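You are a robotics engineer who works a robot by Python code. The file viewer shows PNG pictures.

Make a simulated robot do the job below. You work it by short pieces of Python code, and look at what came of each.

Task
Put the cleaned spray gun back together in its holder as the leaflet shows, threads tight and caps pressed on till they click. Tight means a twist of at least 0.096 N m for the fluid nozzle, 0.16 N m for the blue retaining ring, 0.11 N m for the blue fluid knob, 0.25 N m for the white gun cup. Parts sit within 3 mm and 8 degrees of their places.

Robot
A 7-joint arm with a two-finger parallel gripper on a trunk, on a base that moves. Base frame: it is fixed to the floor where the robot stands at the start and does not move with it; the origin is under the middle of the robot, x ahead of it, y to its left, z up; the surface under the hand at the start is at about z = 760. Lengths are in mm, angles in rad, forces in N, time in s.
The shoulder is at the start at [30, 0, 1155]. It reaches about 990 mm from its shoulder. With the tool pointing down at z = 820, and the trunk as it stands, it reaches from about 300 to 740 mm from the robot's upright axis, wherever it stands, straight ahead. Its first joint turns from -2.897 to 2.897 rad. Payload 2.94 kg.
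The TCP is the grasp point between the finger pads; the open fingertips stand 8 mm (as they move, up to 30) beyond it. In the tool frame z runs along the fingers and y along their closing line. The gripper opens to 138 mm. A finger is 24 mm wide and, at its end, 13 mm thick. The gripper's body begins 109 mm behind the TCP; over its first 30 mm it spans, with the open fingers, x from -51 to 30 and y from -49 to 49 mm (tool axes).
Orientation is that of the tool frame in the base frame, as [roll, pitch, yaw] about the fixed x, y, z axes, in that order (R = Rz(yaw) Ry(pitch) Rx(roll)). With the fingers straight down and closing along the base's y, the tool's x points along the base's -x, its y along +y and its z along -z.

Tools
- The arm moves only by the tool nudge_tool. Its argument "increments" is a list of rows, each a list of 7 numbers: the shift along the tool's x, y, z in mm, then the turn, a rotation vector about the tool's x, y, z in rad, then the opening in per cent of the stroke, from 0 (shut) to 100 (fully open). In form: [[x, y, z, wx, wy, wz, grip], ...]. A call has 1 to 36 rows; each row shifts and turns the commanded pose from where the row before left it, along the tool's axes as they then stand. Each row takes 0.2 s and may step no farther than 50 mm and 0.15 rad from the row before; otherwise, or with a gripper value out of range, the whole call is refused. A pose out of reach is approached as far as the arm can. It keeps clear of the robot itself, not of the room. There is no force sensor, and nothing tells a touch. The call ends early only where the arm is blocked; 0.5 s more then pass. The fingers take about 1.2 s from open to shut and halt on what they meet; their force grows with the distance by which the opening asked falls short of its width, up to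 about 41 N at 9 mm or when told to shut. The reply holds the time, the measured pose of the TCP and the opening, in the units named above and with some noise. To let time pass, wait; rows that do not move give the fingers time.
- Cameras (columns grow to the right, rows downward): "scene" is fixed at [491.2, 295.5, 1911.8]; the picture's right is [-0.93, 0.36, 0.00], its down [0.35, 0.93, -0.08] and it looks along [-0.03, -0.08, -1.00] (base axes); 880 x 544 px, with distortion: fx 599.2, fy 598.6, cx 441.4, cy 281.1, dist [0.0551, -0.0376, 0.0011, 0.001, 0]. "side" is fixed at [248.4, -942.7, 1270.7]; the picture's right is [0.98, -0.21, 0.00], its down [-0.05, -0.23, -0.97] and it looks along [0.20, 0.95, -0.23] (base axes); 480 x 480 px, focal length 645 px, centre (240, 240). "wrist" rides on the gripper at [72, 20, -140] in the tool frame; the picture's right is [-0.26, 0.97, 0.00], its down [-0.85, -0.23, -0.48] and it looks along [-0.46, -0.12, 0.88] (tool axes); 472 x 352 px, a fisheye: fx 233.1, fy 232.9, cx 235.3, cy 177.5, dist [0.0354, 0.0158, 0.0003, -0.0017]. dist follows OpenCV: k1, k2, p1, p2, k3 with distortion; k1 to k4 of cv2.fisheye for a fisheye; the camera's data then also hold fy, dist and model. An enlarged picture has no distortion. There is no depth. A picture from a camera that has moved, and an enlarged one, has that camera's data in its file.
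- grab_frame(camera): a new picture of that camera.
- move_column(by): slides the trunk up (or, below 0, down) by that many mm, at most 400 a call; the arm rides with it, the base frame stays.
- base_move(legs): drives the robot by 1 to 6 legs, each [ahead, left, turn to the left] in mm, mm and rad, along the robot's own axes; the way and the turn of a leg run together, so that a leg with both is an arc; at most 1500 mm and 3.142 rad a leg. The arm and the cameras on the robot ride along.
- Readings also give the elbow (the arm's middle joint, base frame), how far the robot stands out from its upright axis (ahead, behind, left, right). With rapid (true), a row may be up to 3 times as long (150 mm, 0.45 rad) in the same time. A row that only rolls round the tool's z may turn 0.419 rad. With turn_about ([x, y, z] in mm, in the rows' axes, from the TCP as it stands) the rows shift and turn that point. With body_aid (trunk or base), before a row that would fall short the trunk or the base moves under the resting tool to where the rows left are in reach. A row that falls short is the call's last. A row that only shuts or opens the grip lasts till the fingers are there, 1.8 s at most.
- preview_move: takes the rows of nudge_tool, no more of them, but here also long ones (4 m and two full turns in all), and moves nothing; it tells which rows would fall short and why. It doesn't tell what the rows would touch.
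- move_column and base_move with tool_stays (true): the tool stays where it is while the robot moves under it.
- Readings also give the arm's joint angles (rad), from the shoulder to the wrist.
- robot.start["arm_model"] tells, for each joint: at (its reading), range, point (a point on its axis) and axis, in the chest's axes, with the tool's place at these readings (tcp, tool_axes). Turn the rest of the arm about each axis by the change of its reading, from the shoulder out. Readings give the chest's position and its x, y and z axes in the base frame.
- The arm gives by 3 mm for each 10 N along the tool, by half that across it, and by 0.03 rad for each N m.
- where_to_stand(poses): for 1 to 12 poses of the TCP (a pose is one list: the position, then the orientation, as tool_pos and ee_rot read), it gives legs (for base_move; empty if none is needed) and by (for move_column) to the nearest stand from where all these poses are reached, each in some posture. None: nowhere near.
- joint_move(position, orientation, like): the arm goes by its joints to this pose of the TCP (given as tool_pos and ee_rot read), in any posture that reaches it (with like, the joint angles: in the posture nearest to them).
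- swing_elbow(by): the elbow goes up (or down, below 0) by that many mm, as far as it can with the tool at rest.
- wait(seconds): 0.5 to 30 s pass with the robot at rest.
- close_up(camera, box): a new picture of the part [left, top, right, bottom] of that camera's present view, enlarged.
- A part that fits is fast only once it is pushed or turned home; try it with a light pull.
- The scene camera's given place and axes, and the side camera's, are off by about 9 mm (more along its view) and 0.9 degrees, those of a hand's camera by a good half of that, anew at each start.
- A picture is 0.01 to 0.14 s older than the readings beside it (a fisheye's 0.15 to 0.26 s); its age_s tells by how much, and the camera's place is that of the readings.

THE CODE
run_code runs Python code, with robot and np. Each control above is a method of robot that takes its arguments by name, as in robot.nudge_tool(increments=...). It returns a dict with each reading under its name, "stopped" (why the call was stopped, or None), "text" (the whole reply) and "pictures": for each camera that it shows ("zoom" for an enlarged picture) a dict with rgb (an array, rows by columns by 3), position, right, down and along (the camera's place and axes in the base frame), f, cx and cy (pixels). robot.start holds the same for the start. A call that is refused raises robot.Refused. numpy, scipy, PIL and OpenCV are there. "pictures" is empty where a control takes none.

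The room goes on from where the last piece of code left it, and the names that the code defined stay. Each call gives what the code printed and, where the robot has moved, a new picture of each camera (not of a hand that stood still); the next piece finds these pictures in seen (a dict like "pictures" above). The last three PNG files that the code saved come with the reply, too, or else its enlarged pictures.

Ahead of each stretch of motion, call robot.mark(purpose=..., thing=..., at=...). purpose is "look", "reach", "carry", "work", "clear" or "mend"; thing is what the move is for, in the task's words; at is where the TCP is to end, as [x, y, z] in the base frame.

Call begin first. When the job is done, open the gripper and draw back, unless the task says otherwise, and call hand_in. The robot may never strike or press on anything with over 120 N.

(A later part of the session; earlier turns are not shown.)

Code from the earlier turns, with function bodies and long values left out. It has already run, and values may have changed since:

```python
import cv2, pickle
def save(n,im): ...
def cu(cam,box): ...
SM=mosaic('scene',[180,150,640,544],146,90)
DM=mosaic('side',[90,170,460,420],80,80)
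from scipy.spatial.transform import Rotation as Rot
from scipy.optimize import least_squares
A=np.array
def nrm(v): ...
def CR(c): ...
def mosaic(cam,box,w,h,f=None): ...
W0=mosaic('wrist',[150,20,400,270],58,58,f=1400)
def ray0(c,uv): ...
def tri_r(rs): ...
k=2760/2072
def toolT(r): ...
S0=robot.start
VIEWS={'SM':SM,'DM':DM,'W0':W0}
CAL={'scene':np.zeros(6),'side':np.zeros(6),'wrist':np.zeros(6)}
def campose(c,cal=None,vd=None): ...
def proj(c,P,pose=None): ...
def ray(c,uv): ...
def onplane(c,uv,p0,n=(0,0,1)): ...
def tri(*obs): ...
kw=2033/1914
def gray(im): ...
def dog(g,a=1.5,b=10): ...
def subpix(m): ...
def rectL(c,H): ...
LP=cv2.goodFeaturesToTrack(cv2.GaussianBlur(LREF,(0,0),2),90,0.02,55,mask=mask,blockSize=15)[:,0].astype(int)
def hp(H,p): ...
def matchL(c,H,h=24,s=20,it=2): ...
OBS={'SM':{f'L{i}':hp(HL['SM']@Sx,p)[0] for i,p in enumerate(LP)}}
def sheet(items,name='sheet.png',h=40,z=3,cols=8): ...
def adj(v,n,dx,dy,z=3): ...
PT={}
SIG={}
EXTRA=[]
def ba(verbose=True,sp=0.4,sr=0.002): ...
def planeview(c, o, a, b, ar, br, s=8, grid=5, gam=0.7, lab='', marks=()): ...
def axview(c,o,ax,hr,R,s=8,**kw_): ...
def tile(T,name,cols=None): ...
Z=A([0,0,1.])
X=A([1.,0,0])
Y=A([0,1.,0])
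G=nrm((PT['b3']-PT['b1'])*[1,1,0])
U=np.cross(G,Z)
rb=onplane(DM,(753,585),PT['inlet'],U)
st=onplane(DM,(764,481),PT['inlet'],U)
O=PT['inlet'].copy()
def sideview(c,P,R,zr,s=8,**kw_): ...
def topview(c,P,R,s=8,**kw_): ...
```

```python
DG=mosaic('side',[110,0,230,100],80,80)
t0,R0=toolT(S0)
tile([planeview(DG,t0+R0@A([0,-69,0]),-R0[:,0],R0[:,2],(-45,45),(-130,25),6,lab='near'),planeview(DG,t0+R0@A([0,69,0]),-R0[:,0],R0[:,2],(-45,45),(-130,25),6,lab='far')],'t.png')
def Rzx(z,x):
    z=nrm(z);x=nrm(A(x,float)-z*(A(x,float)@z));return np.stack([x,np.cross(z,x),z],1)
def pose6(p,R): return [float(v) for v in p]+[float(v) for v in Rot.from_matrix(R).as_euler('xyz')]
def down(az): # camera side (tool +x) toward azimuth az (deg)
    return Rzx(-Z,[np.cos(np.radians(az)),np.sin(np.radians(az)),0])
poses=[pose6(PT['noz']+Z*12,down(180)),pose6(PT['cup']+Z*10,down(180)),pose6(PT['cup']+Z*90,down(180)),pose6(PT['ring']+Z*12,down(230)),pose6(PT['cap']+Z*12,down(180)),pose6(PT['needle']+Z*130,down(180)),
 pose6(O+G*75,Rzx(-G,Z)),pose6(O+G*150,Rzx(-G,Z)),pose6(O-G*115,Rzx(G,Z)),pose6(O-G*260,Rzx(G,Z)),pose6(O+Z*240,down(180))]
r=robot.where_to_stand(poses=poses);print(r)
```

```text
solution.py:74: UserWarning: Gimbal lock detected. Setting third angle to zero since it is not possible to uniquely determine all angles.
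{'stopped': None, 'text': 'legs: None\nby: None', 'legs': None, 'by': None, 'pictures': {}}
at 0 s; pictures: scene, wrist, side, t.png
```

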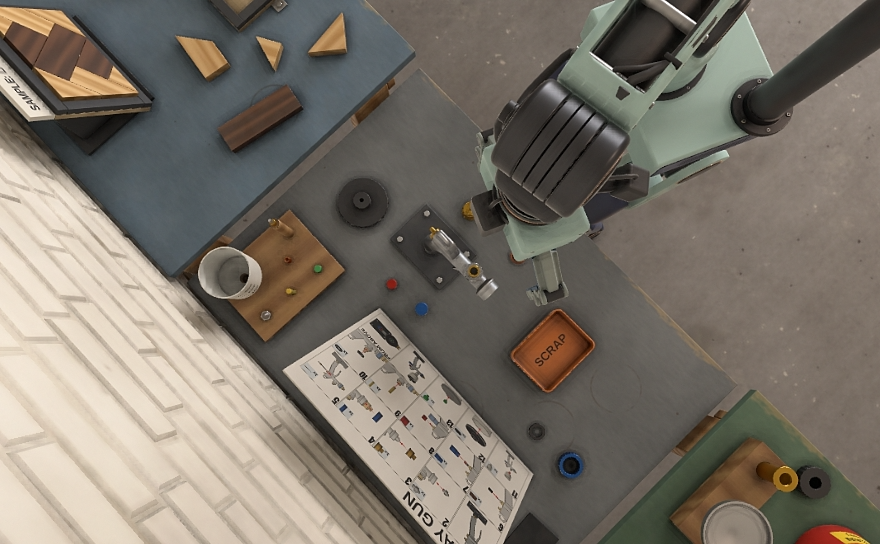

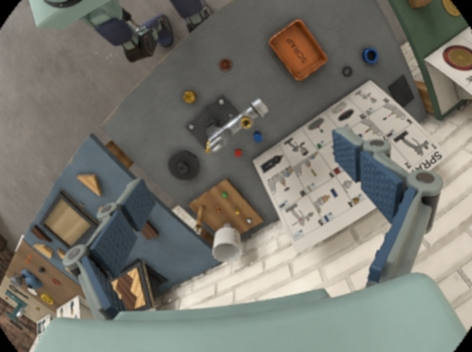

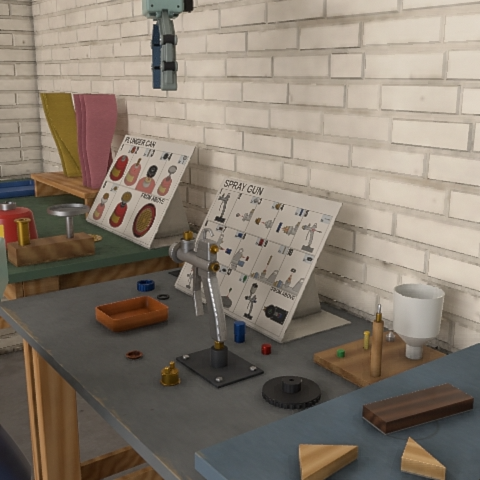

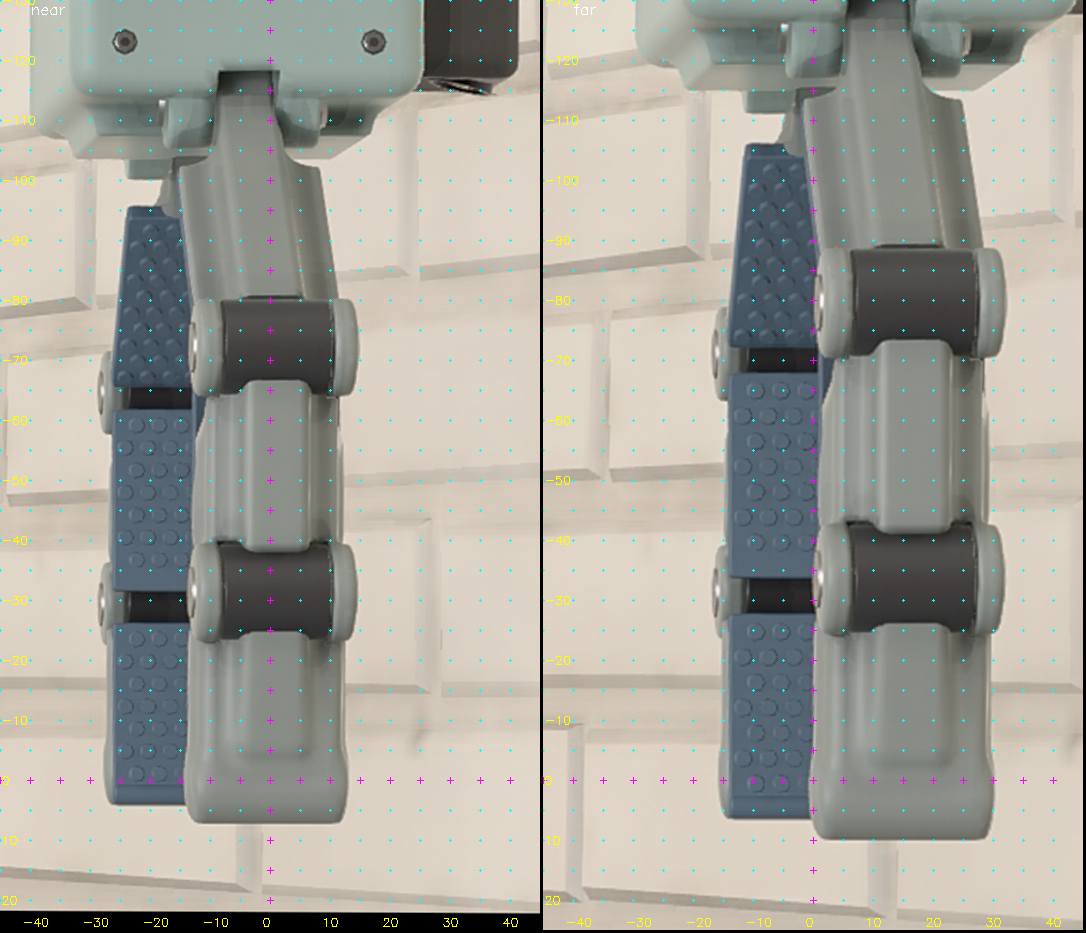

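```python
import warnings; warnings.filterwarnings('ignore')
def uv_(p): p=A(p,float); return np.round([p@U,p@G,p[2]],1)
def fromuv(u,v,z=0): return U*u+G*v+Z*z
sc=cu('scene',[0,0,880,544]);sc['cam']='scene';sd_=cu('side',[0,0,480,480]);sd_['cam']='side'
print(sc['f'],sc['cx'],sc['cy'],sd_['f'])
for n,a,b in[('blue corner',(415,55),(197,455)),('woodblock',(289,85),(363,405)),('tri',(342,13),(299,444))]:
    p,e=tri((sc,a),(sd_,b));print(n,p,uv_(p),e)
for n,a,b in [('LTR',A((467,989))*k,(1514,200)),('LBR',A((901,714))*k,(1148,1040)),('LBL',A((1587,1455))*k,(510,700))]:
    p,e=tri((SM,a),(DM,b));print(n,p,uv_(p),e)
for n,a in [('front edge',(420,70)),('front edge2',(737,385)),('back edge',(190,283))]: print(n,uv_(onplane(sc,a,759)))
print('blue back',uv_(onplane(sc,(175,276),860)))
for n in ['noz','cap','ring','needle','spring','knob','red','filt','gask','cup','lid','green','inlet']: print(n,PT[n],uv_(PT[n]))
print('O',O,uv_(O))
AM=S0['arm_model'];QA=A(AM['at']);QR=A(AM['range']);JP=A(AM['point']);JA=A([nrm(a) for a in AM['axis']]);T0p=A(AM['tcp']);T0R=A(AM['tool_axes']).T
def rv(a,t):
    K=A([[0,-a[2],a[1]],[a[2],0,-a[0]],[-a[1],a[0],0]]);return np.eye(3)+np.sin(t)*K+(1-np.cos(t))*K@K
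def fk(q,base):
    R=rv(Z,base[2]);p=A([base[0],base[1],base[3]],float);P=[];Ax=[]
    for i in range(7):
        P.append(R@JP[i]+p);Ax.append(R@JA[i]);Q=rv(JA[i],q[i]-QA[i]);p=p+R@(JP[i]-Q@JP[i]);R=R@Q
    return R@T0p+p,R@T0R,A(P),A(Ax)
def ik(p,R,base,q0,it=60,null=None):
    q=A(q0,float).copy()
    for _ in range(it):
        pp,RR,P,Ax=fk(q,base);e=np.r_[(p-pp)/300,Rot.from_matrix(R@RR.T).as_rotvec()]
        if np.linalg.norm(e)<1e-4 and null is None: break
        J=np.vstack([np.cross(Ax,pp-P).T/300,Ax.T]);Ji=J.T@np.linalg.inv(J@J.T+1e-4*np.eye(6));d=Ji@e
        if null is not None: d+=(np.eye(7)-Ji@J)@null(q)
        q=np.clip(q+d*min(1,0.3/np.abs(d).max()),QR[:,0],QR[:,1])
    return q,np.linalg.norm(e)
B0=[0,0,0,1155.]
print(fk(S0['joint angles'],B0)[:3]); print(fk(np.zeros(7),B0)[2:])
```

```text
602.1 442.2 280.2 645.4
blue corner [ 356.812 -226.743  808.15 ] [ 237.8 -349.6  808.1] [0.32, 0.32]
woodblock [ 587.452 -229.037  854.148] [ 448.6 -443.   854.1] [10.86, 10.86]
tri [ 460.033 -320.954  866.892] [ 295.2 -477.   866.9] [0.98, 0.98]
LTR [ 729.053  257.361 1024.032] [ 771.4  -52.6 1024. ] [0.21, 0.21]
LBR [589.512 200.314 758.741] [620.6 -49.7 758.7] [1.05, 1.05]
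LBL [426.577 590.781 762.029] [625.7 373.4 762. ] [0.84, 0.84]
front edge [ 238.  -339.4  759. ]
front edge2 [234.  524.1 759. ]
back edge [ 853.3 -339.9  759. ]
blue back [ 838.8 -331.   860. ]
noz [792.892 138.733 789.984] [ 783.  -186.8  790. ]
cap [357.485  83.99  778.305] [361.5 -64.5 778.3]
ring [354.993 595.288 777.264] [561.8 405.9 777.3]
needle [701.46    2.987 901.265] [ 645.2 -275.2  901.3]
spring [718.115  54.492 792.451] [ 680.9 -234.5  792.5]
knob [512.732 230.974 796.816] [562.3   8.9 796.8]
red [550.509 165.11  773.221] [570.9 -66.5 773.2]
filt [732.37  113.967 804.842] [ 717.6 -185.5  804.8]
gask [390.502 521.122 763.688] [565.  323.7 763.7]
cup [803.86   60.907 898.105] [ 762.2 -262.6  898.1]
lid [548.34   -5.682 783.754] [ 501.2 -222.5  783.8]
green [671.659  89.283 783.562] [ 652.1 -184.1  783.6]
inlet [411.101 216.061 990.324] [463.1  35.5 990.3]
O [411.096 216.048 943.697] [463.1  35.5 943.7]
(array([ 373.918,  206.235, 1253.808]), array([[-1.   , -0.001, -0.001],
       [-0.001,  1.   , -0.001],
       [ 0.001, -0.001, -1.   ]]), array([[  30.   ,    0.   , 1015.   ],
       [  30.   ,    0.   , 1155.   ],
       [  34.115,    2.468, 1262.894],
       [  72.879,   25.832, 1513.138],
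       [ 170.504,   84.37 , 1540.466],
       [ 374.265,  206.493, 1525.808],
       [ 374.176,  206.427, 1455.808]]))
(array([[  30.   ,    0.   , 1015.   ],
       [  30.   ,    0.   , 1155.   ],
       [  30.048,   -0.022, 1263.001],
       [  64.257,    0.032, 1514.993],
       [  30.018,    0.038, 1626.94 ],
       [  30.119,    0.017, 1864.947],
       [  30.131,    0.023, 1934.947]]), array([[ 0.,  0., -1.],
       [ 0.,  1.,  0.],
       [ 0.,  0.,  1.],
       [-0.,  1.,  0.],
       [ 0.,  0.,  1.],
       [ 0.,  1.,  0.],
       [ 0., -0.,  1.]]))
at 0 s; pictures: 099_zoom.png, 100_zoom.png
```

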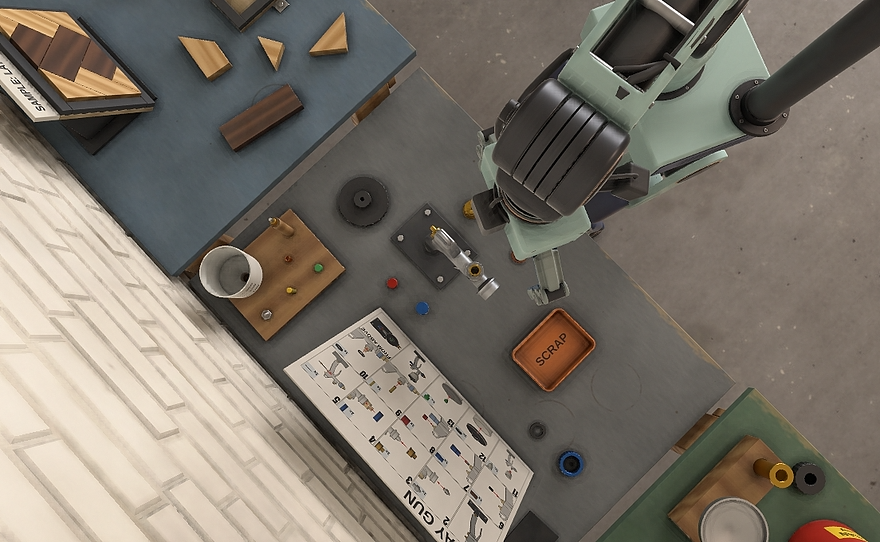

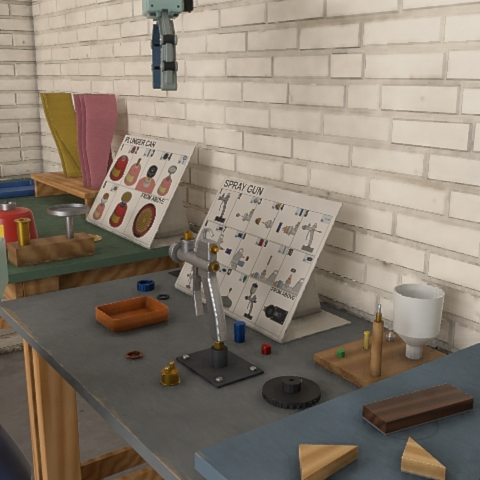

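```python
a=cu('wrist',[10,0,230,150]);a['cam']='wrist';save('t.png',cv2.resize(a['rgb'],None,fx=2,fy=2,interpolation=cv2.INTER_CUBIC))
b=mosaic('scene',[440,0,880,300],220,136);save('t2.png',b['rgb'])
c=mosaic('side',[0,220,480,480],160,160);save('t3.png',c['rgb'])
RB_scene=b;RB_side=c;RB_w=a
```

```text
at 0 s; pictures: t.png, t2.png, t3.png
```

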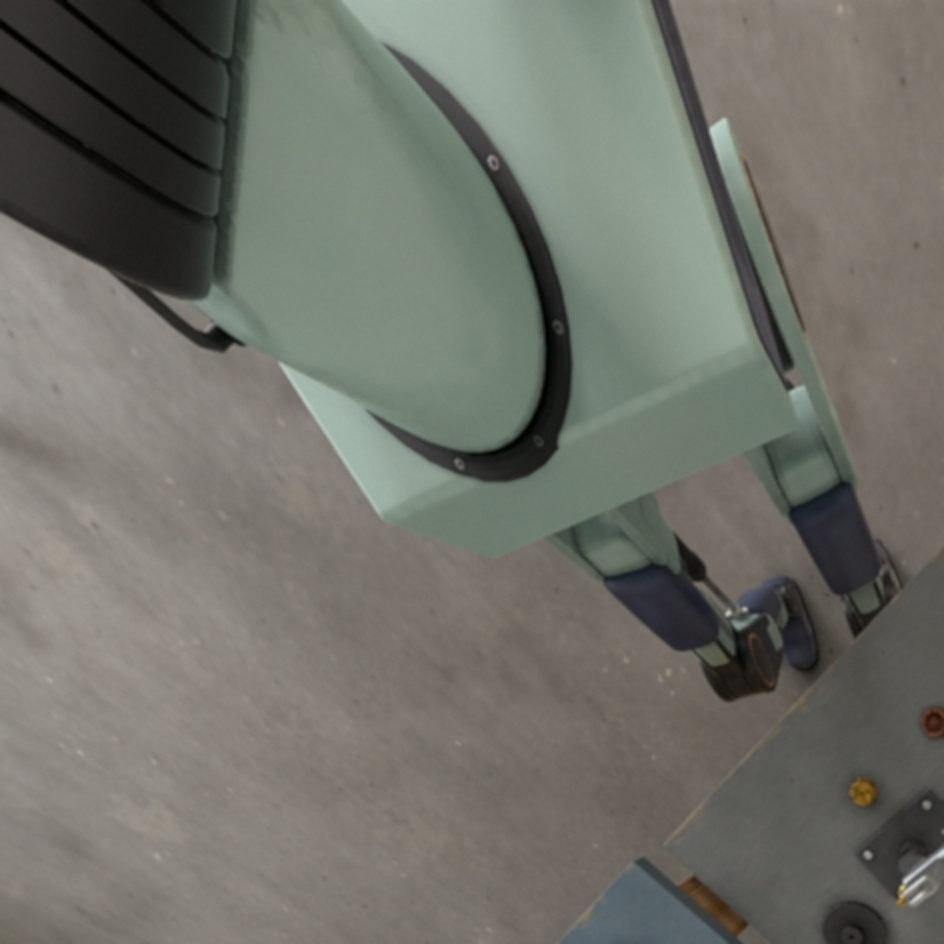

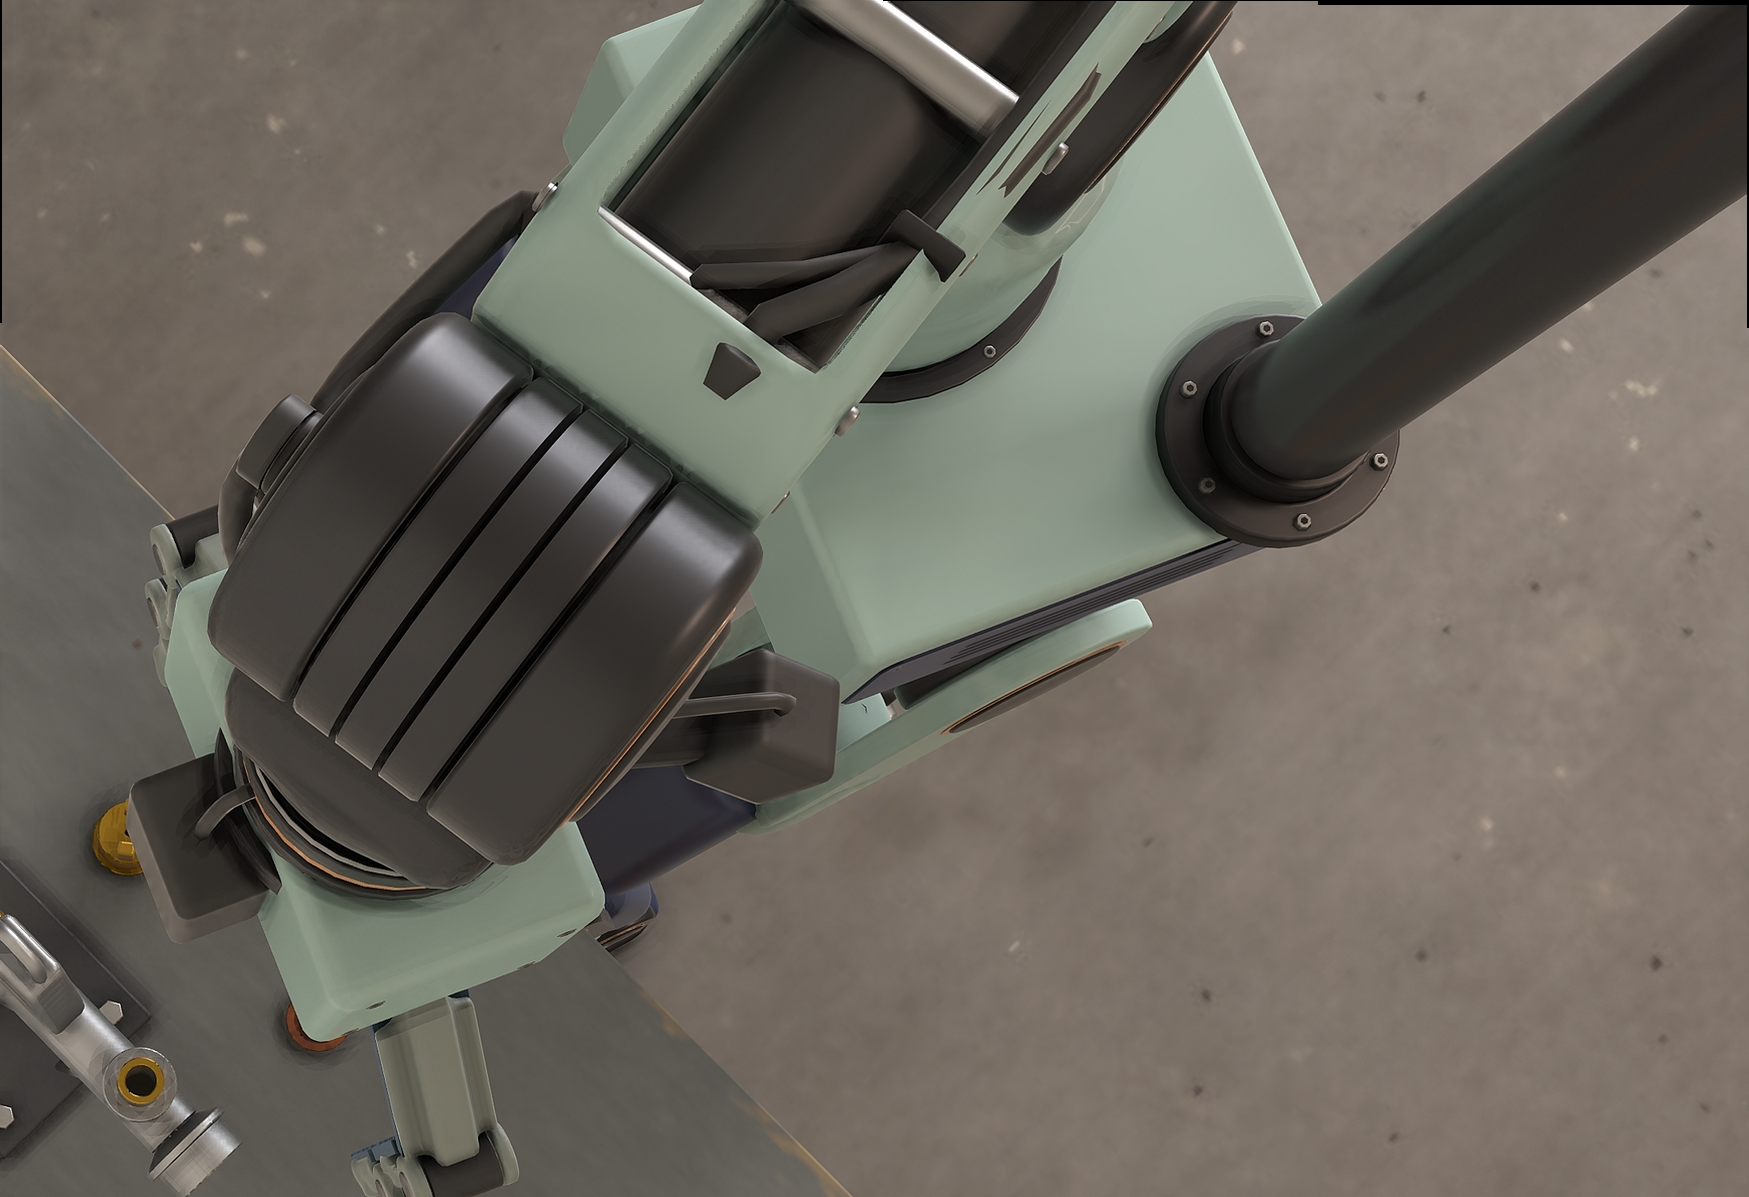

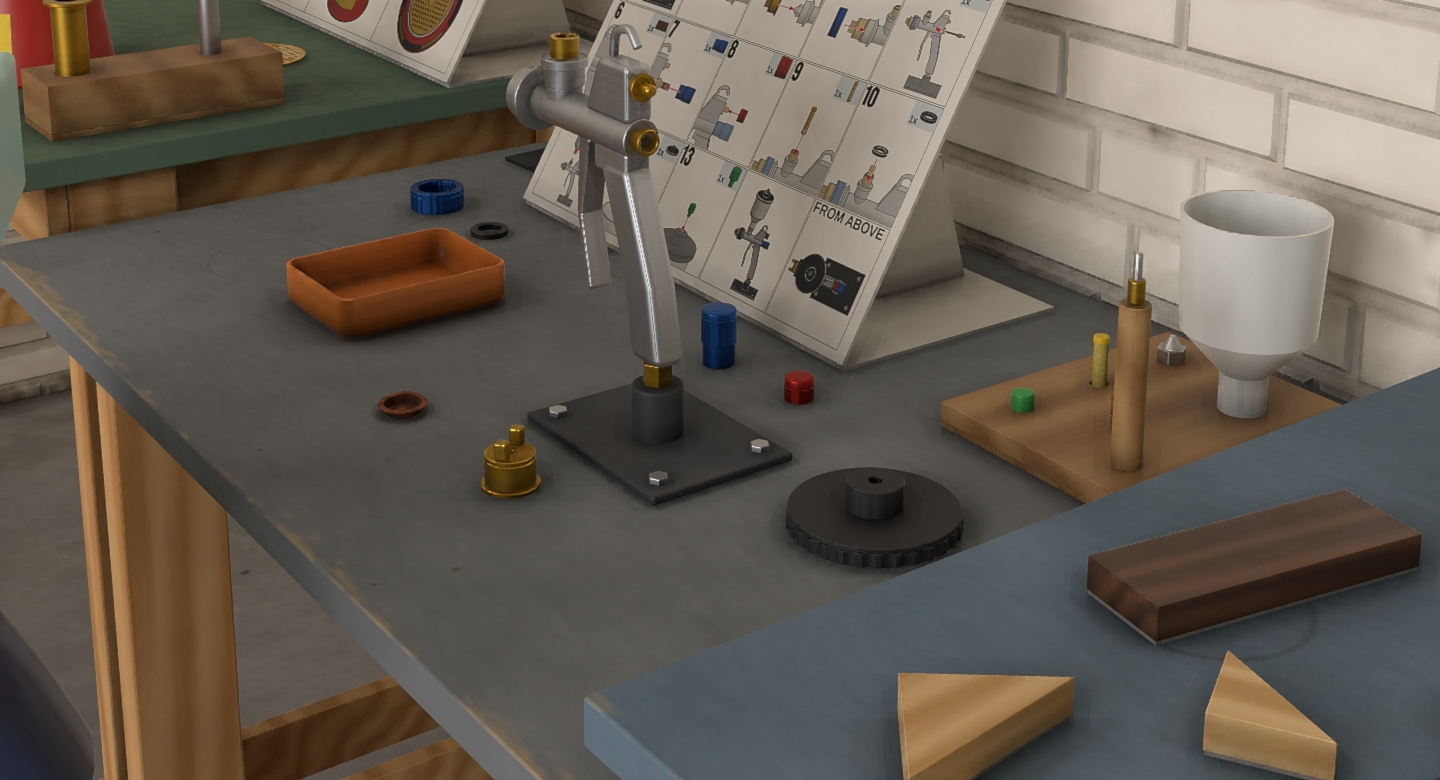

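```python
RB_w['tool']=W0['tool'];RB_w['vd']=W0['vd']
for n,s_,w_ in [('trunk top FL',(862,655),(760,348)),('trunk top FR',(603,40),(385,522)),('L pad top outer',(755,812),(850,483)),('L pad bottom outer',(605,897),(879,580)),('hip plate top',(1143,600),(724,120)),('R pad top outer',(515,238),(606,580))]:
    p,e=tri((RB_scene,s_),(RB_w,A(w_)/2));print(n,p.round(),uv_(p),e)
for w_ in [(735,698),(810,668),(860,634)]:
    for z in (0,60,400,450,500): print(w_,z,onplane(RB_w,A(w_)/2,z).round(),end=' | ')
    print()
TS=mosaic('scene',[200,0,440,160],120,80);save('t.png',TS['rgb'])
# left trestle front edge assuming v
for px in [(72,365),(100,770),(130,770),(240,770)]:
    print(px,[uv_(onplane(RB_side,px,G*v,G)) for v in (440,480,500)])
for px in [(0,650),(90,770),(22,200),(15,60)]: print(px,[onplane(RB_side,px,Y*y,Y).round() for y in (-180,-120,120,180)])
```

```text
trunk top FL [  98.  166. 1014.] [ 155.9  113.2 1014.5] [3.37, 3.37]
trunk top FR [  94. -106. 1003.] [  44.9 -134.4 1003.4] [0.19, 0.19]
L pad top outer [ 53. 174. 718.] [117.8 139.  717.7] [1.05, 1.05]
L pad bottom outer [136. 181. 703.] [196.8 112.2 703.1] [5.69, 5.69]
hip plate top [-120.  159.  812.] [-46.7 193.5 812.3] [5.14, 5.14]
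R pad top outer [  30. -173.  651.] [ -40.6 -170.8  651.4] [0.01, 0.01]
(735, 698) 0 [ 103. -341.    0.] | (735, 698) 60 [ 112. -316.   60.] | (735, 698) 400 [ 160. -178.  400.] | (735, 698) 450 [ 167. -157.  450.] | (735, 698) 500 [ 175. -137.  500.] | 
(810, 668) 0 [  94. -115.    0.] | (810, 668) 60 [ 103. -100.   60.] | (810, 668) 400 [154. -17. 400.] | (810, 668) 450 [161.  -5. 450.] | (810, 668) 500 [169.   7. 500.] | 
(860, 634) 0 [60. 39.  0.] | (860, 634) 60 [70. 47. 60.] | (860, 634) 400 [130.  93. 400.] | (860, 634) 450 [138. 100. 450.] | (860, 634) 500 [147. 107. 500.] | 
(72, 365) [array([265. , 440. , 680.9]), array([276.6, 480. , 664.1]), array([282.4, 500. , 655.8])]
(100, 770) [array([259.9, 440. , 331.8]), array([271.4, 480. , 305.2]), array([277.1, 500. , 291.8])]
(130, 770) [array([283.8, 440. , 322.3]), array([295.9, 480. , 295.4]), array([302. , 500. , 281.9])]
(240, 770) [array([375.7, 440. , 285.9]), array([390.4, 480. , 257.9]), array([397.8, 500. , 243.9])]
(0, 650) [array([ 118., -180.,  837.]), array([ 108., -120.,  803.]), array([ 66., 120., 667.]), array([ 55., 180., 633.])]
(90, 770) [array([ 149., -180.,  776.]), array([ 141., -120.,  738.]), array([109., 120., 583.]), array([101., 180., 544.])]
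(22, 200) [array([ 143., -180., 1030.]), array([ 134., -120., 1011.]), array([ 99., 120., 936.]), array([ 91., 180., 918.])]
(15, 60) [array([ 145., -180., 1086.]), array([ 136., -120., 1072.]), array([ 102.,  120., 1015.]), array([  94.,  180., 1000.])]
at 0 s; pictures: t.png
```

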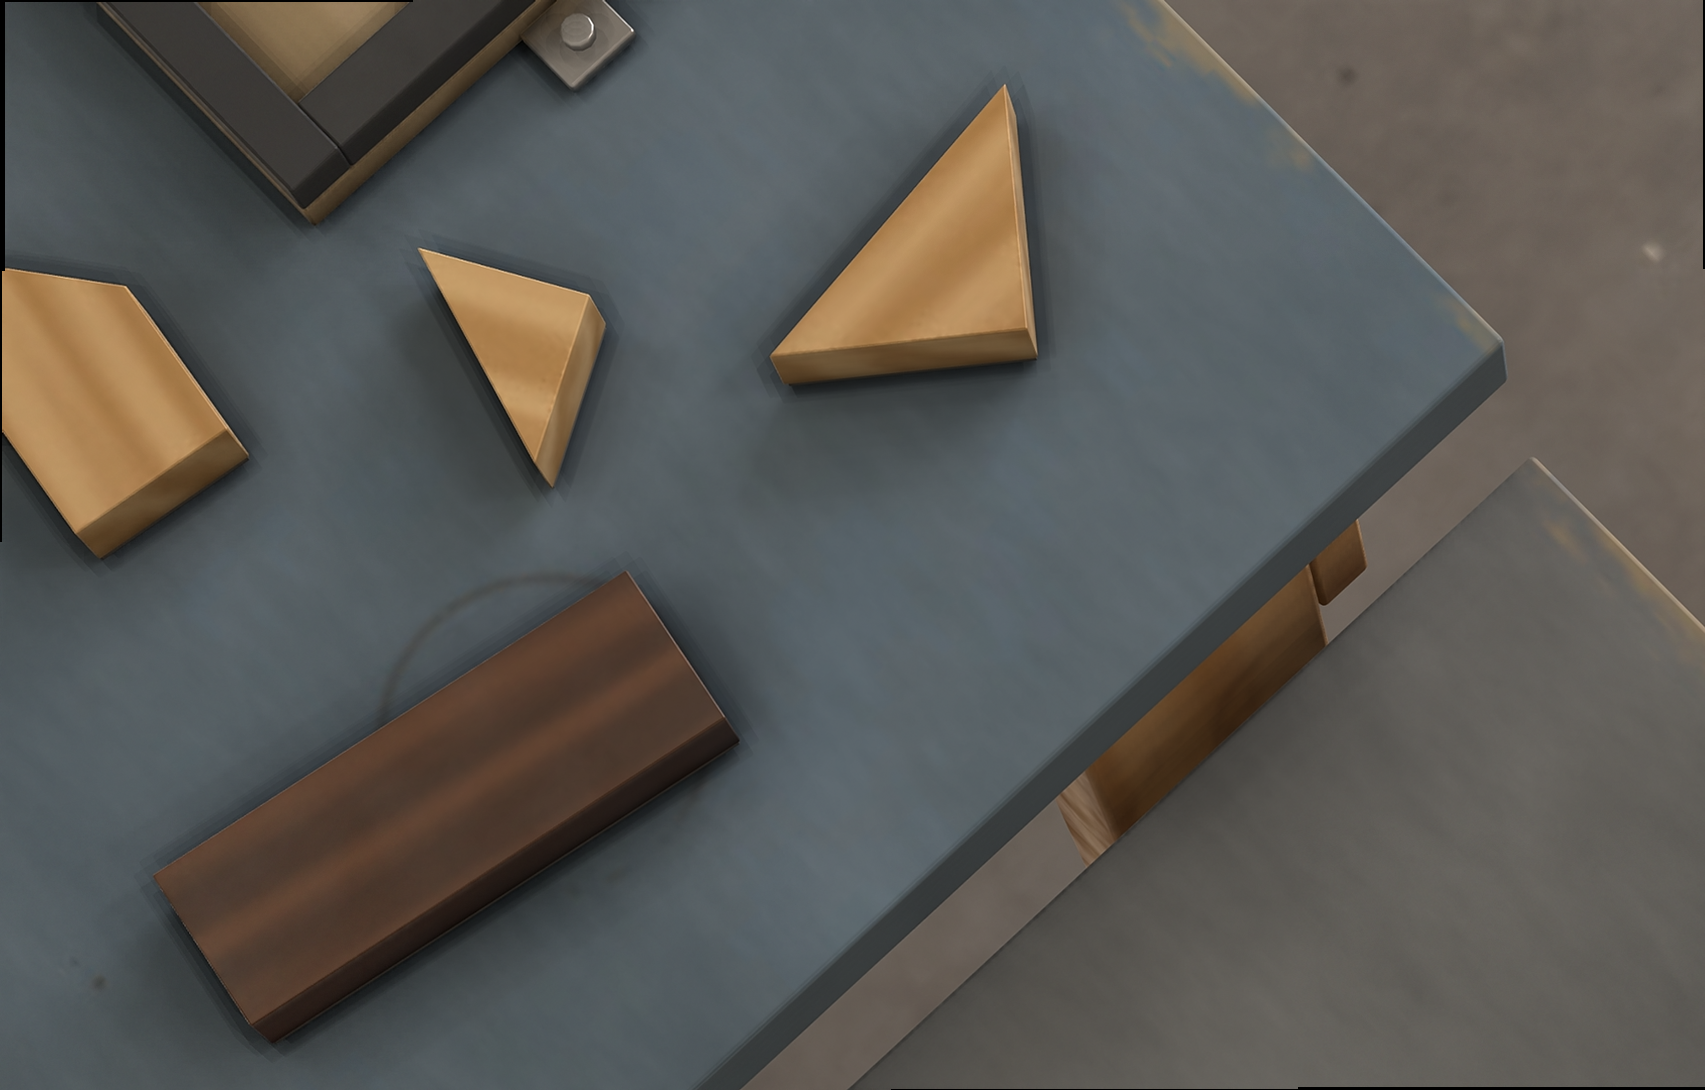

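```python
for a,b in [((1026,328),(899,673)),((771,356),(1073,677)),((627,572),(1158,605)),((724,716),(1088,556)),((1502,340),(585,697))]:
    p,e=tri((TS,a),(RB_side,b));print(uv_(p),e)
best=[]
for u in range(850,900,3):
    T=[dog(gray(planeview(c,fromuv(u,-190,960),G,-Z,(-70,70),(-50,50),3,grid=0)),2,10)[20:] for c in (SM,DM)]
    best.append((round(float(np.corrcoef(T[0].ravel(),T[1].ravel())[0,1]),2),u))
print(sorted(best)[-3:])
from scipy.spatial.transform import Slerp
ST={'r':S0,'p':A(S0['tool_pos'],float),'R':toolT(S0)[1],'g':100.}
LOG=[]
def rvec(R): return Rot.from_matrix(R).as_rotvec()
def Rv(w): return Rot.from_rotvec(w).as_matrix()
def pct(w): return float(np.clip(w/138*100,0,100))
def report(r):
    ST['r']=r;p,R=toolT(r);dp=ST['R'].T@(p-ST['p']);dw=rvec(ST['R'].T@R)
    LOG.append((r['time_s'],p,R,ST['p'].copy(),ST['R'].copy(),A(r['joint angles']),r['gripper_width']))
    print('t',r['time_s'],'uvz',uv_(p),'err(tool)',dp.round(2),(dw*1000).round(1),'w',r['gripper_width'],'q',A(r['joint angles']).round(2),'chest z',r['chest position'][2],'' if r['stopped'] is None else 'STOPPED '+str(r['stopped']))
    return r
def plan(wps,v=45,w=0.13,blend=0.4,ramp=2,vend=None,start=None):
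    # wps: list of (p,R,grip or None[,v]); smooth blended path -> list of (p,R,g)
    p0,R0,g0=(ST['p'],ST['R'],ST['g']) if start is None else start
    P=[A(p0,float)];Rs=[R0];Gs=[g0];Ls=[]
    for wp in wps:
        P.append(A(wp[0],float) if wp[0] is not None else P[-1]);Rs.append(wp[1] if wp[1] is not None else Rs[-1]);Gs.append(wp[2] if len(wp)>2 and wp[2] is not None else Gs[-1])
        vv=wp[3] if len(wp)>3 else v
        Ls.append(max(np.linalg.norm(P[-1]-P[-2])/vv,np.linalg.norm(rvec(Rs[-2].T@Rs[-1]))/w,1e-3))
    T=np.r_[0,np.cumsum(Ls)]
    def lin(i,t):
        s=(t-T[i])/Ls[i];return P[i]+(P[i+1]-P[i])*s,Rs[i]@Rv(rvec(Rs[i].T@Rs[i+1])*s)
    def at(t):
        i=min(np.searchsorted(T,t,'right')-1,len(Ls)-1);p,R=lin(i,t)
        for j in (i,i+1):
            if 0<j<len(Ls):
                b=blend*min(Ls[j-1],Ls[j])
                if abs(t-T[j])<b:
                    s=(t-T[j]+b)/(2*b);pa,Ra=lin(j-1,T[j]-b+b*s);pb,Rb=lin(j,T[j]+b*s)
                    p=pa+(pb-pa)*s;R=Ra@Rv(rvec(Ra.T@Rb)*s)
        return p,R,float(np.interp(t,T,Gs))
    n=int(np.ceil(T[-1]+ramp*0.67));n=max(n,2)
    wt=np.minimum(1,np.minimum(np.arange(1,n+1),np.arange(n,0,-1))/(ramp+1.));
    while T[-1]*wt.max()/wt.sum()>1.0001:
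        n+=1;wt=np.minimum(1,np.minimum(np.arange(1,n+1),np.arange(n,0,-1))/(ramp+1.))
    return [at(t) for t in np.cumsum(wt)/wt.sum()*T[-1]]
def torows(path,start=None):
    p,R=(ST['p'],ST['R']) if start is None else start;rows=[]
    for pp,RR,g in path:
        rows.append([float(x) for x in np.r_[R.T@(pp-p),rvec(R.T@RR)]]+[float(g)]);p,R=pp,RR
    return rows
def run(path,**kw_):
    n=int(np.ceil(len(path)/36));m=int(np.ceil(len(path)/n))
    for i in range(0,len(path),m):
        seg=path[i:i+m];r=robot.nudge_tool(increments=torows(seg),**kw_);ST['p'],ST['R'],ST['g']=seg[-1]
        report(r)
        if r['stopped'] is not None: print(r['text']);raise RuntimeError('stopped')
    return r
def go(wps,**kw_): return run(plan(wps,**kw_))
def preview(path):
    st=int(np.ceil(len(path)/36));seg=path[::-1][::st][::-1];r=robot.preview_move(increments=torows(seg));print(len(path),'rows;',r['text'][:700]);return r
def grip(w_mm):
    g=pct(w_mm);r=robot.nudge_tool(increments=[[0,0,0,0,0,0,g]]);ST['g']=g;return report(r)
def sync(r):
    ST['p'],ST['R']=toolT(r);return report(r)
def mark(pu,th,at): robot.mark(purpose=pu,thing=th,at=[float(x) for x in at])
def basenow():
    r=ST['r'];return [r['chest position'][0],r['chest position'][1],r['robot x, y, heading'][2],r['chest position'][2]]
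def simq(path,base=None,q=None,every=4,verbose=True):
    base=basenow() if base is None else base;q=A(ST['r']['joint angles']) if q is None else q;Q=[]
    for i,(p,R,g) in enumerate(path):
        q,e=ik(p,R,base,q);Q.append(q)
        if verbose and (i%every==0 or i==len(path)-1): print(i,uv_(p),q.round(2),'elbow',uv_(fk(q,base)[2][3]),'ERR %.3f'%e if e>1e-3 else '')
    return A(Q)
# raw-picture projection for choosing close-up boxes
def rawpx(c,P):
    p,R=campose(c);q=(A(P,float)-p)@R;x,y=q[...,0]/q[...,2],q[...,1]/q[...,2];r=np.hypot(x,y)+1e-9
    if c.get('model')=='fisheye':
        t=np.arctan(r);d=c['dist'];s=t*(1+d[0]*t**2+d[1]*t**4+d[2]*t**6+d[3]*t**8)/r
    elif c.get('model')=='radial': d=c['dist'];s=1+d[0]*r**2+d[1]*r**4
    else: s=1
    return np.stack([c['cx']+c['f']*x*s,c['cy']+c['f']*y*s],-1),q[...,2]
WH={'scene':(880,544,146,90),'side':(480,480,80,80),'wrist':(472,352,70,70)}
def tag(c,cam):
    c['cam']=cam
    if cam=='wrist':
        Rt=CR(c)@RM.T;c['tool']=(A(c['position'])-Rt@PM,Rt)
    return c
RM=toolT(S0)[1].T@CR(W0);PM=toolT(S0)[1].T@(W0['position']-toolT(S0)[0]);print(PM,RM)
def look(cam,P=None,rad=30,box=None):
    W,H,w,h=WH[cam]
    if box is None:
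        c=tag(robot.grab_frame(camera=cam)['pictures'][cam],cam);P=np.atleast_2d(P)
        uv,d=rawpx(c,P);m=(rad*c['f']/np.linalg.norm(P-c['position'],axis=1))[:,None]
        lo=(uv-m).min(0);hi=(uv+m).max(0);ce=(lo+hi)/2;hw=np.minimum(np.maximum((hi-lo)/2,[w/2,h/2]),[W/2,H/2]);ce=np.clip(ce,hw,A([W,H])-hw)
        box=[*(ce-hw),*(ce+hw)]
    return tag(mosaic(cam,box,w,h,f={'scene':3600,'side':3870,'wrist':1400}[cam]),cam)
RN=Rzx(-Z,G)
BA_=fromuv(90,-110);print(BA_)
bA=[BA_[0],BA_[1],0.2,1155]
q=A(S0['joint angles']);p1,R1,_,_=fk(q,bA);print(uv_(p1))
Q=simq(plan([(PT['noz']+Z*290,RN,30),(PT['noz']+Z*13,RN)],start=(p1,R1,100)),bA,q,3)
```

```text
[ 328.9 -439.1  835.3] [0.02, 0.02]
[ 384.4 -482.1  835. ] [0.02, 0.02]
[ 454.4 -464.3  835.7] [0.27, 0.27]
[ 462.5 -416.   835.2] [0.12, 0.12]
[ 232.  -353.5  816. ] [0.1, 0.1]
[(0.0, 898), (0.01, 850), (0.07, 862)]
[  72.812   20.34  -140.288] [[-0.261 -0.849 -0.459]
 [ 0.965 -0.229 -0.126]
 [ 0.002 -0.476  0.879]]
[126.218 -65.338   0.   ]
[ 498.4   14.8 1253.8]
0 [ 507.2    8.6 1248.4] [-0.53  0.06 -0.02  1.58  0.    1.5   0.56] elbow [ 172.9  -98.6 1512.2] 
3 [ 578.   -41.6 1205.1] [-0.45  0.23 -0.1   1.5   0.02  1.41  0.73] elbow [ 231.   -91.8 1498.1] 
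6 [ 657.7  -98.1 1156.5] [-0.37  0.46 -0.19  1.31  0.09  1.38  0.94] elbow [ 308.   -91.8 1462.6] 
9 [ 735.7 -153.3 1106.1] [-0.28  0.75 -0.26  0.99  0.18  1.42  1.19] elbow [ 387.8 -106.4 1397.1] 
12 [ 779.  -183.9 1019.2] [-0.22  0.97 -0.28  0.83  0.24  1.36  1.35] elbow [ 435.1 -122.2 1331.1] 
15 [ 783.  -186.8  891.1] [-0.22  1.12 -0.26  0.91  0.26  1.13  1.35] elbow [ 458.1 -122.4 1281.4] 
18 [ 783.  -186.8  803. ] [-0.2   1.27 -0.25  0.87  0.28  1.02  1.35] elbow [ 473.1 -125.5 1229.5]
at 0 s; pictures: none, as the robot has not moved
```

```python
mark('reach','fluid nozzle',PT['noz']+Z*13)
r=robot.base_move(legs=[[119,-77,0.2]]);print(r['text']);sync(r)
```

```text
time_s: 5.8
tool_pos: [441.9, 209.9, 1254.9]
ee_rot: [-3.141, -0.001, -2.972]
gripper_width: 137.9
joint angles: [-0.545, 0.044, -0.005, 1.588, 0.0, 1.511, 0.539]
elbow: [173.8, -17.6, 1512.1]
trunk travel left (down, up): [-375.0, 79.0]
robot x, y, heading: [107.5, -57.2, 0.165]
stands out: [425.0, 283.0, 299.0, 283.0]
chest position: [107.3, -56.5, 1154.1]
chest axes: [[0.9857, 0.1686, 0.0], [-0.1686, 0.9857, 0.0], [0.0, 0.0, 1.0]]
stopped in leg 1: the robot was blocked (the scanner: something stands in the base's way); the commanded pose is now the measured one
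t 5.8 uvz [ 488.9   17.6 1254.9] err(tool) [0. 0. 0.] [0. 0. 0.] w 137.9 q [-0.55  0.04 -0.    1.59  0.    1.51  0.54] chest z 1154.1 STOPPED stopped in leg 1: the robot was blocked (the scanner: something stands in the base's way); the commanded pose is now the measured one
at 6 s; pictures: scene, wrist, side
```

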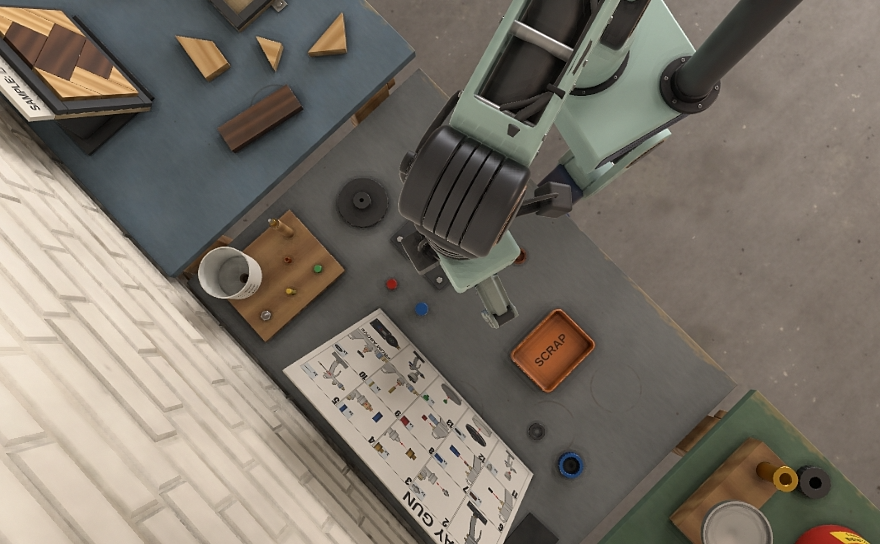

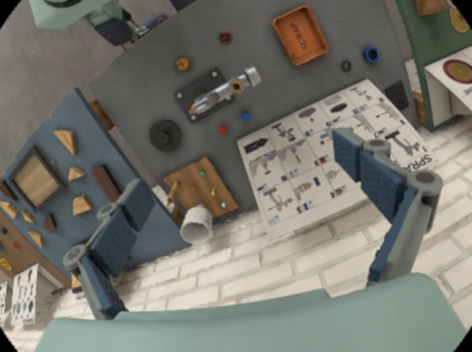

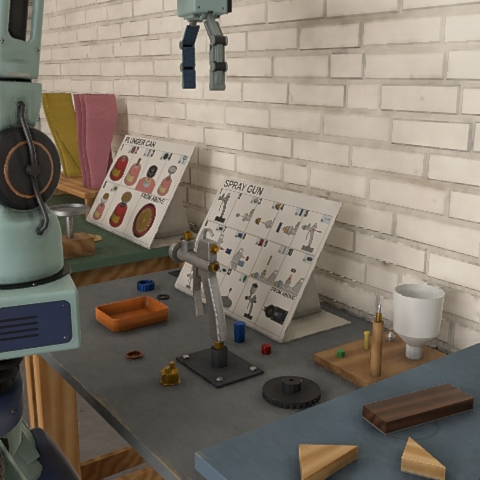

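```python
LMR={'b1':6,'b2':6,'b3':6,'b4':6,'red':10.5,'knob':12.5,'green':7.5,'filt':5.8,'lid':6,'inlet':10,'cap':4}
REF={n:'SM' for n in LMR};REF['b3']='W0';REF['cap']='W0'
OBS['SM']['b4']=A([1168.,585])*k;PT['b4']=onplane(SM,OBS['SM']['b4'],PT['b1'][2])
def leafH(c):
    ids=[i for i in range(len(LP)) if f'L{i}' in PT];P=A([PT[f'L{i}'] for i in ids]);p,R=campose(c)
    return cv2.findHomography(LP[ids]*2.,proj(c,P),0)[0]
def matchLM(c,n,sr=5,s=6):
    R=LMR[n];ref=VIEWS[REF[n]];P=onplane(ref,OBS[REF[n]][n],PT[n][2])
    p,Rc=campose(c)
    if (P-p)@Rc[:,2]<20: return None,0
    T=planeview(ref,P,X,-Y,(-R,R),(-R,R),s,grid=0,gam=1).astype(np.float32);I=planeview(c,P,X,-Y,(-R-sr,R+sr),(-R-sr,R+sr),s,grid=0,gam=1).astype(np.float32)
    def ft(im):
        im=cv2.GaussianBlur(im,(0,0),1.5);return np.dstack([cv2.Sobel(im.mean(2),cv2.CV_32F,1,0),cv2.Sobel(im.mean(2),cv2.CV_32F,0,1)])
    yy,xx=np.mgrid[:T.shape[0],:T.shape[1]];m=(np.hypot(xx/s-R,yy/s-R)<R).astype(np.float32)
    mm=cv2.matchTemplate(ft(I),ft(T),cv2.TM_CCORR_NORMED,mask=np.dstack([m,m]));mm[~np.isfinite(mm)]=0;mm[mm>1.01]=0
    q,v=subpix(mm)
    if q is None: return None,0
    d=q/s-sr;return proj(c,P+X*d[0]-Y*d[1]),v
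def addview(name,c,lms=None,thr=0.6,leaf=True):
    VIEWS[name]=c;OBS[name]={}
    if leaf: OBS[name],_=matchL(c,leafH(c))
    it=[]
    for n in (LMR if lms is None else lms):
        uv,v=matchLM(c,n)
        if v>thr: OBS[name][n]=uv;it.append((c,uv,'%s %.2f'%(n,v)))
    return it
W1=look('wrist',box=[150,30,360,250])
it=addview('W1',W1);sheet(it,h=30,z=3,cols=10)
ba()
DG1=look('side',box=[165,0,245,95])
t1,R1=W1['tool'];tile([planeview(DG1,t1+R1@A([0,y,0]),-R1[:,0],R1[:,2],(-30,30),(-90,20),6) for y in(-69,69)],'t.png')
```

```text
leaflet 62 62 0.1920113006096107
scene [ 5.592 -2.451 -1.356] [  8.026 -11.299  -4.161] sd [2.502 2.586 4.179] [2.79  2.57  2.856]
side [3.276 2.435 3.635] [-9.986  8.064 -0.032] sd [3.724 3.811 6.417] [2.733 2.829 2.666]
wrist [-0.162  2.59   1.858] [ 3.909 -4.642  3.944] sd [2.064 2.079 3.036] [2.799 2.923 2.897]
SM n 106 med 0.09 {} 
DM n 87 med 0.1 {} 
W0 n 84 med 0.16 {'noz': 3.4} [-0.08 -0.22 -0.22 -0.03  0.82 -0.09]
W1 n 71 med 0.14 {} [ 0.09  0.22  0.24 -0.1   0.08 -0.83]
{'b1': [439.8, 57.9, 767.8], 'b2': [506.5, 86.4, 767.8], 'b3': [396.1, 159.5, 767.8], 'b4': [462.5, 187.9, 768.9], 'cap': [358.2, 82.6, 778.9], 'cup': [803.6, 59.3, 898.3], 'filt': [732.3, 112.2, 805.3], 'gask': [391.5, 518.8, 764.3], 'green': [671.7, 87.6, 784.1], 'inlet': [411.9, 214.5, 990.4], 'knob': [513.2, 229.2, 797.3], 'lid': [548.5, -7.1, 784.4], 'needle': [701.4, 1.6, 901.5], 'noz': [792.7, 136.9, 790.4], 'red': [550.8, 163.4, 773.8], 'ring': [356.1, 592.8, 777.9], 'spring': [718.0, 52.9, 792.8]}
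sd inlet [2.296 2.427 3.692]
at 6 s; pictures: sheet.png, t.png
```

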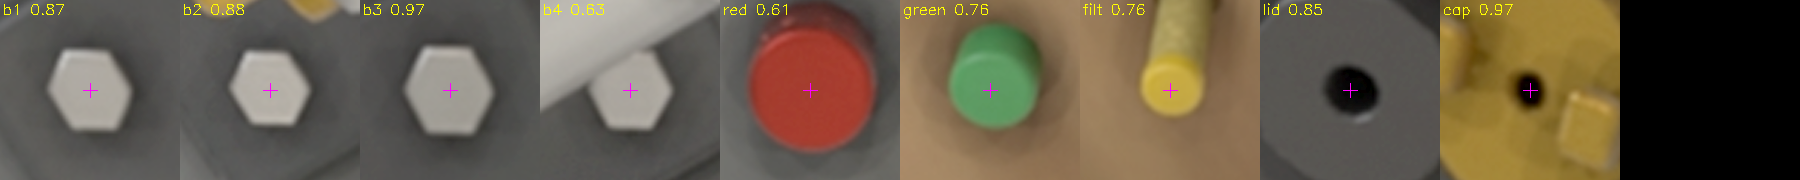

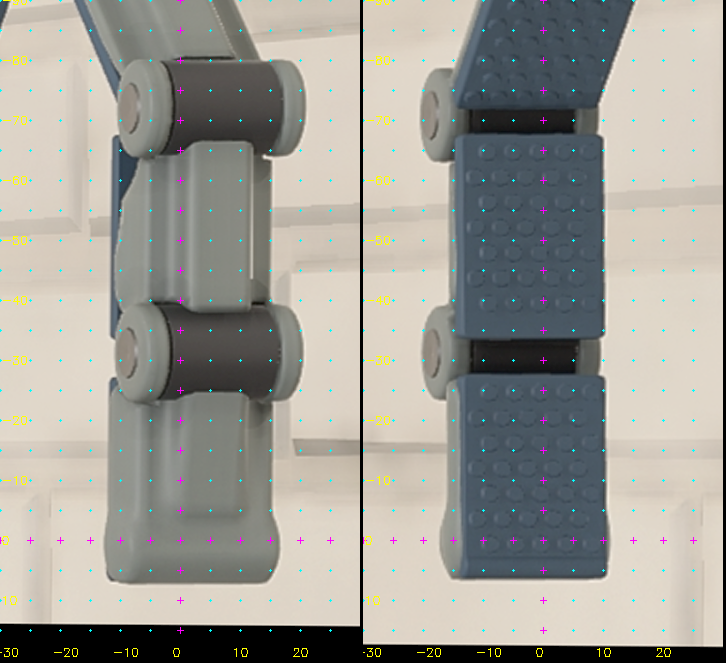

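```python
WF=look('wrist',box=[60,115,450,300]);WF['vd']=W1['vd']
def truetool(c):
    t,R=c['tool'];vd=c.get('vd',np.zeros(6));return t+vd[:3],Rv(vd[3:])@R
t1,R1=truetool(WF)
def padview(c,t,R,y,s=9,zr=(-72,14),**kw_): return planeview(c,t+R@A([0,y,0]),R[:,0],R[:,2],(-20,20),zr,s,**kw_)
def pinview(c,t,R,y,x=14.5,s=9,zr=(-86,14),**kw_): return planeview(c,t+R@A([x,y,0]),R[:,1],R[:,2],(-16,16),zr,s,**kw_)
tile([padview(WF,t1,R1,69,lab='w+'),padview(WF,t1,R1,-69,lab='w-'),padview(DG1,t1,R1,69,lab='s+'),padview(DG,*truetool(W0),69,lab='s0+'),pinview(WF,t1,R1,77)],'t.png')
```

```text
at 6 s; pictures: t.png
```

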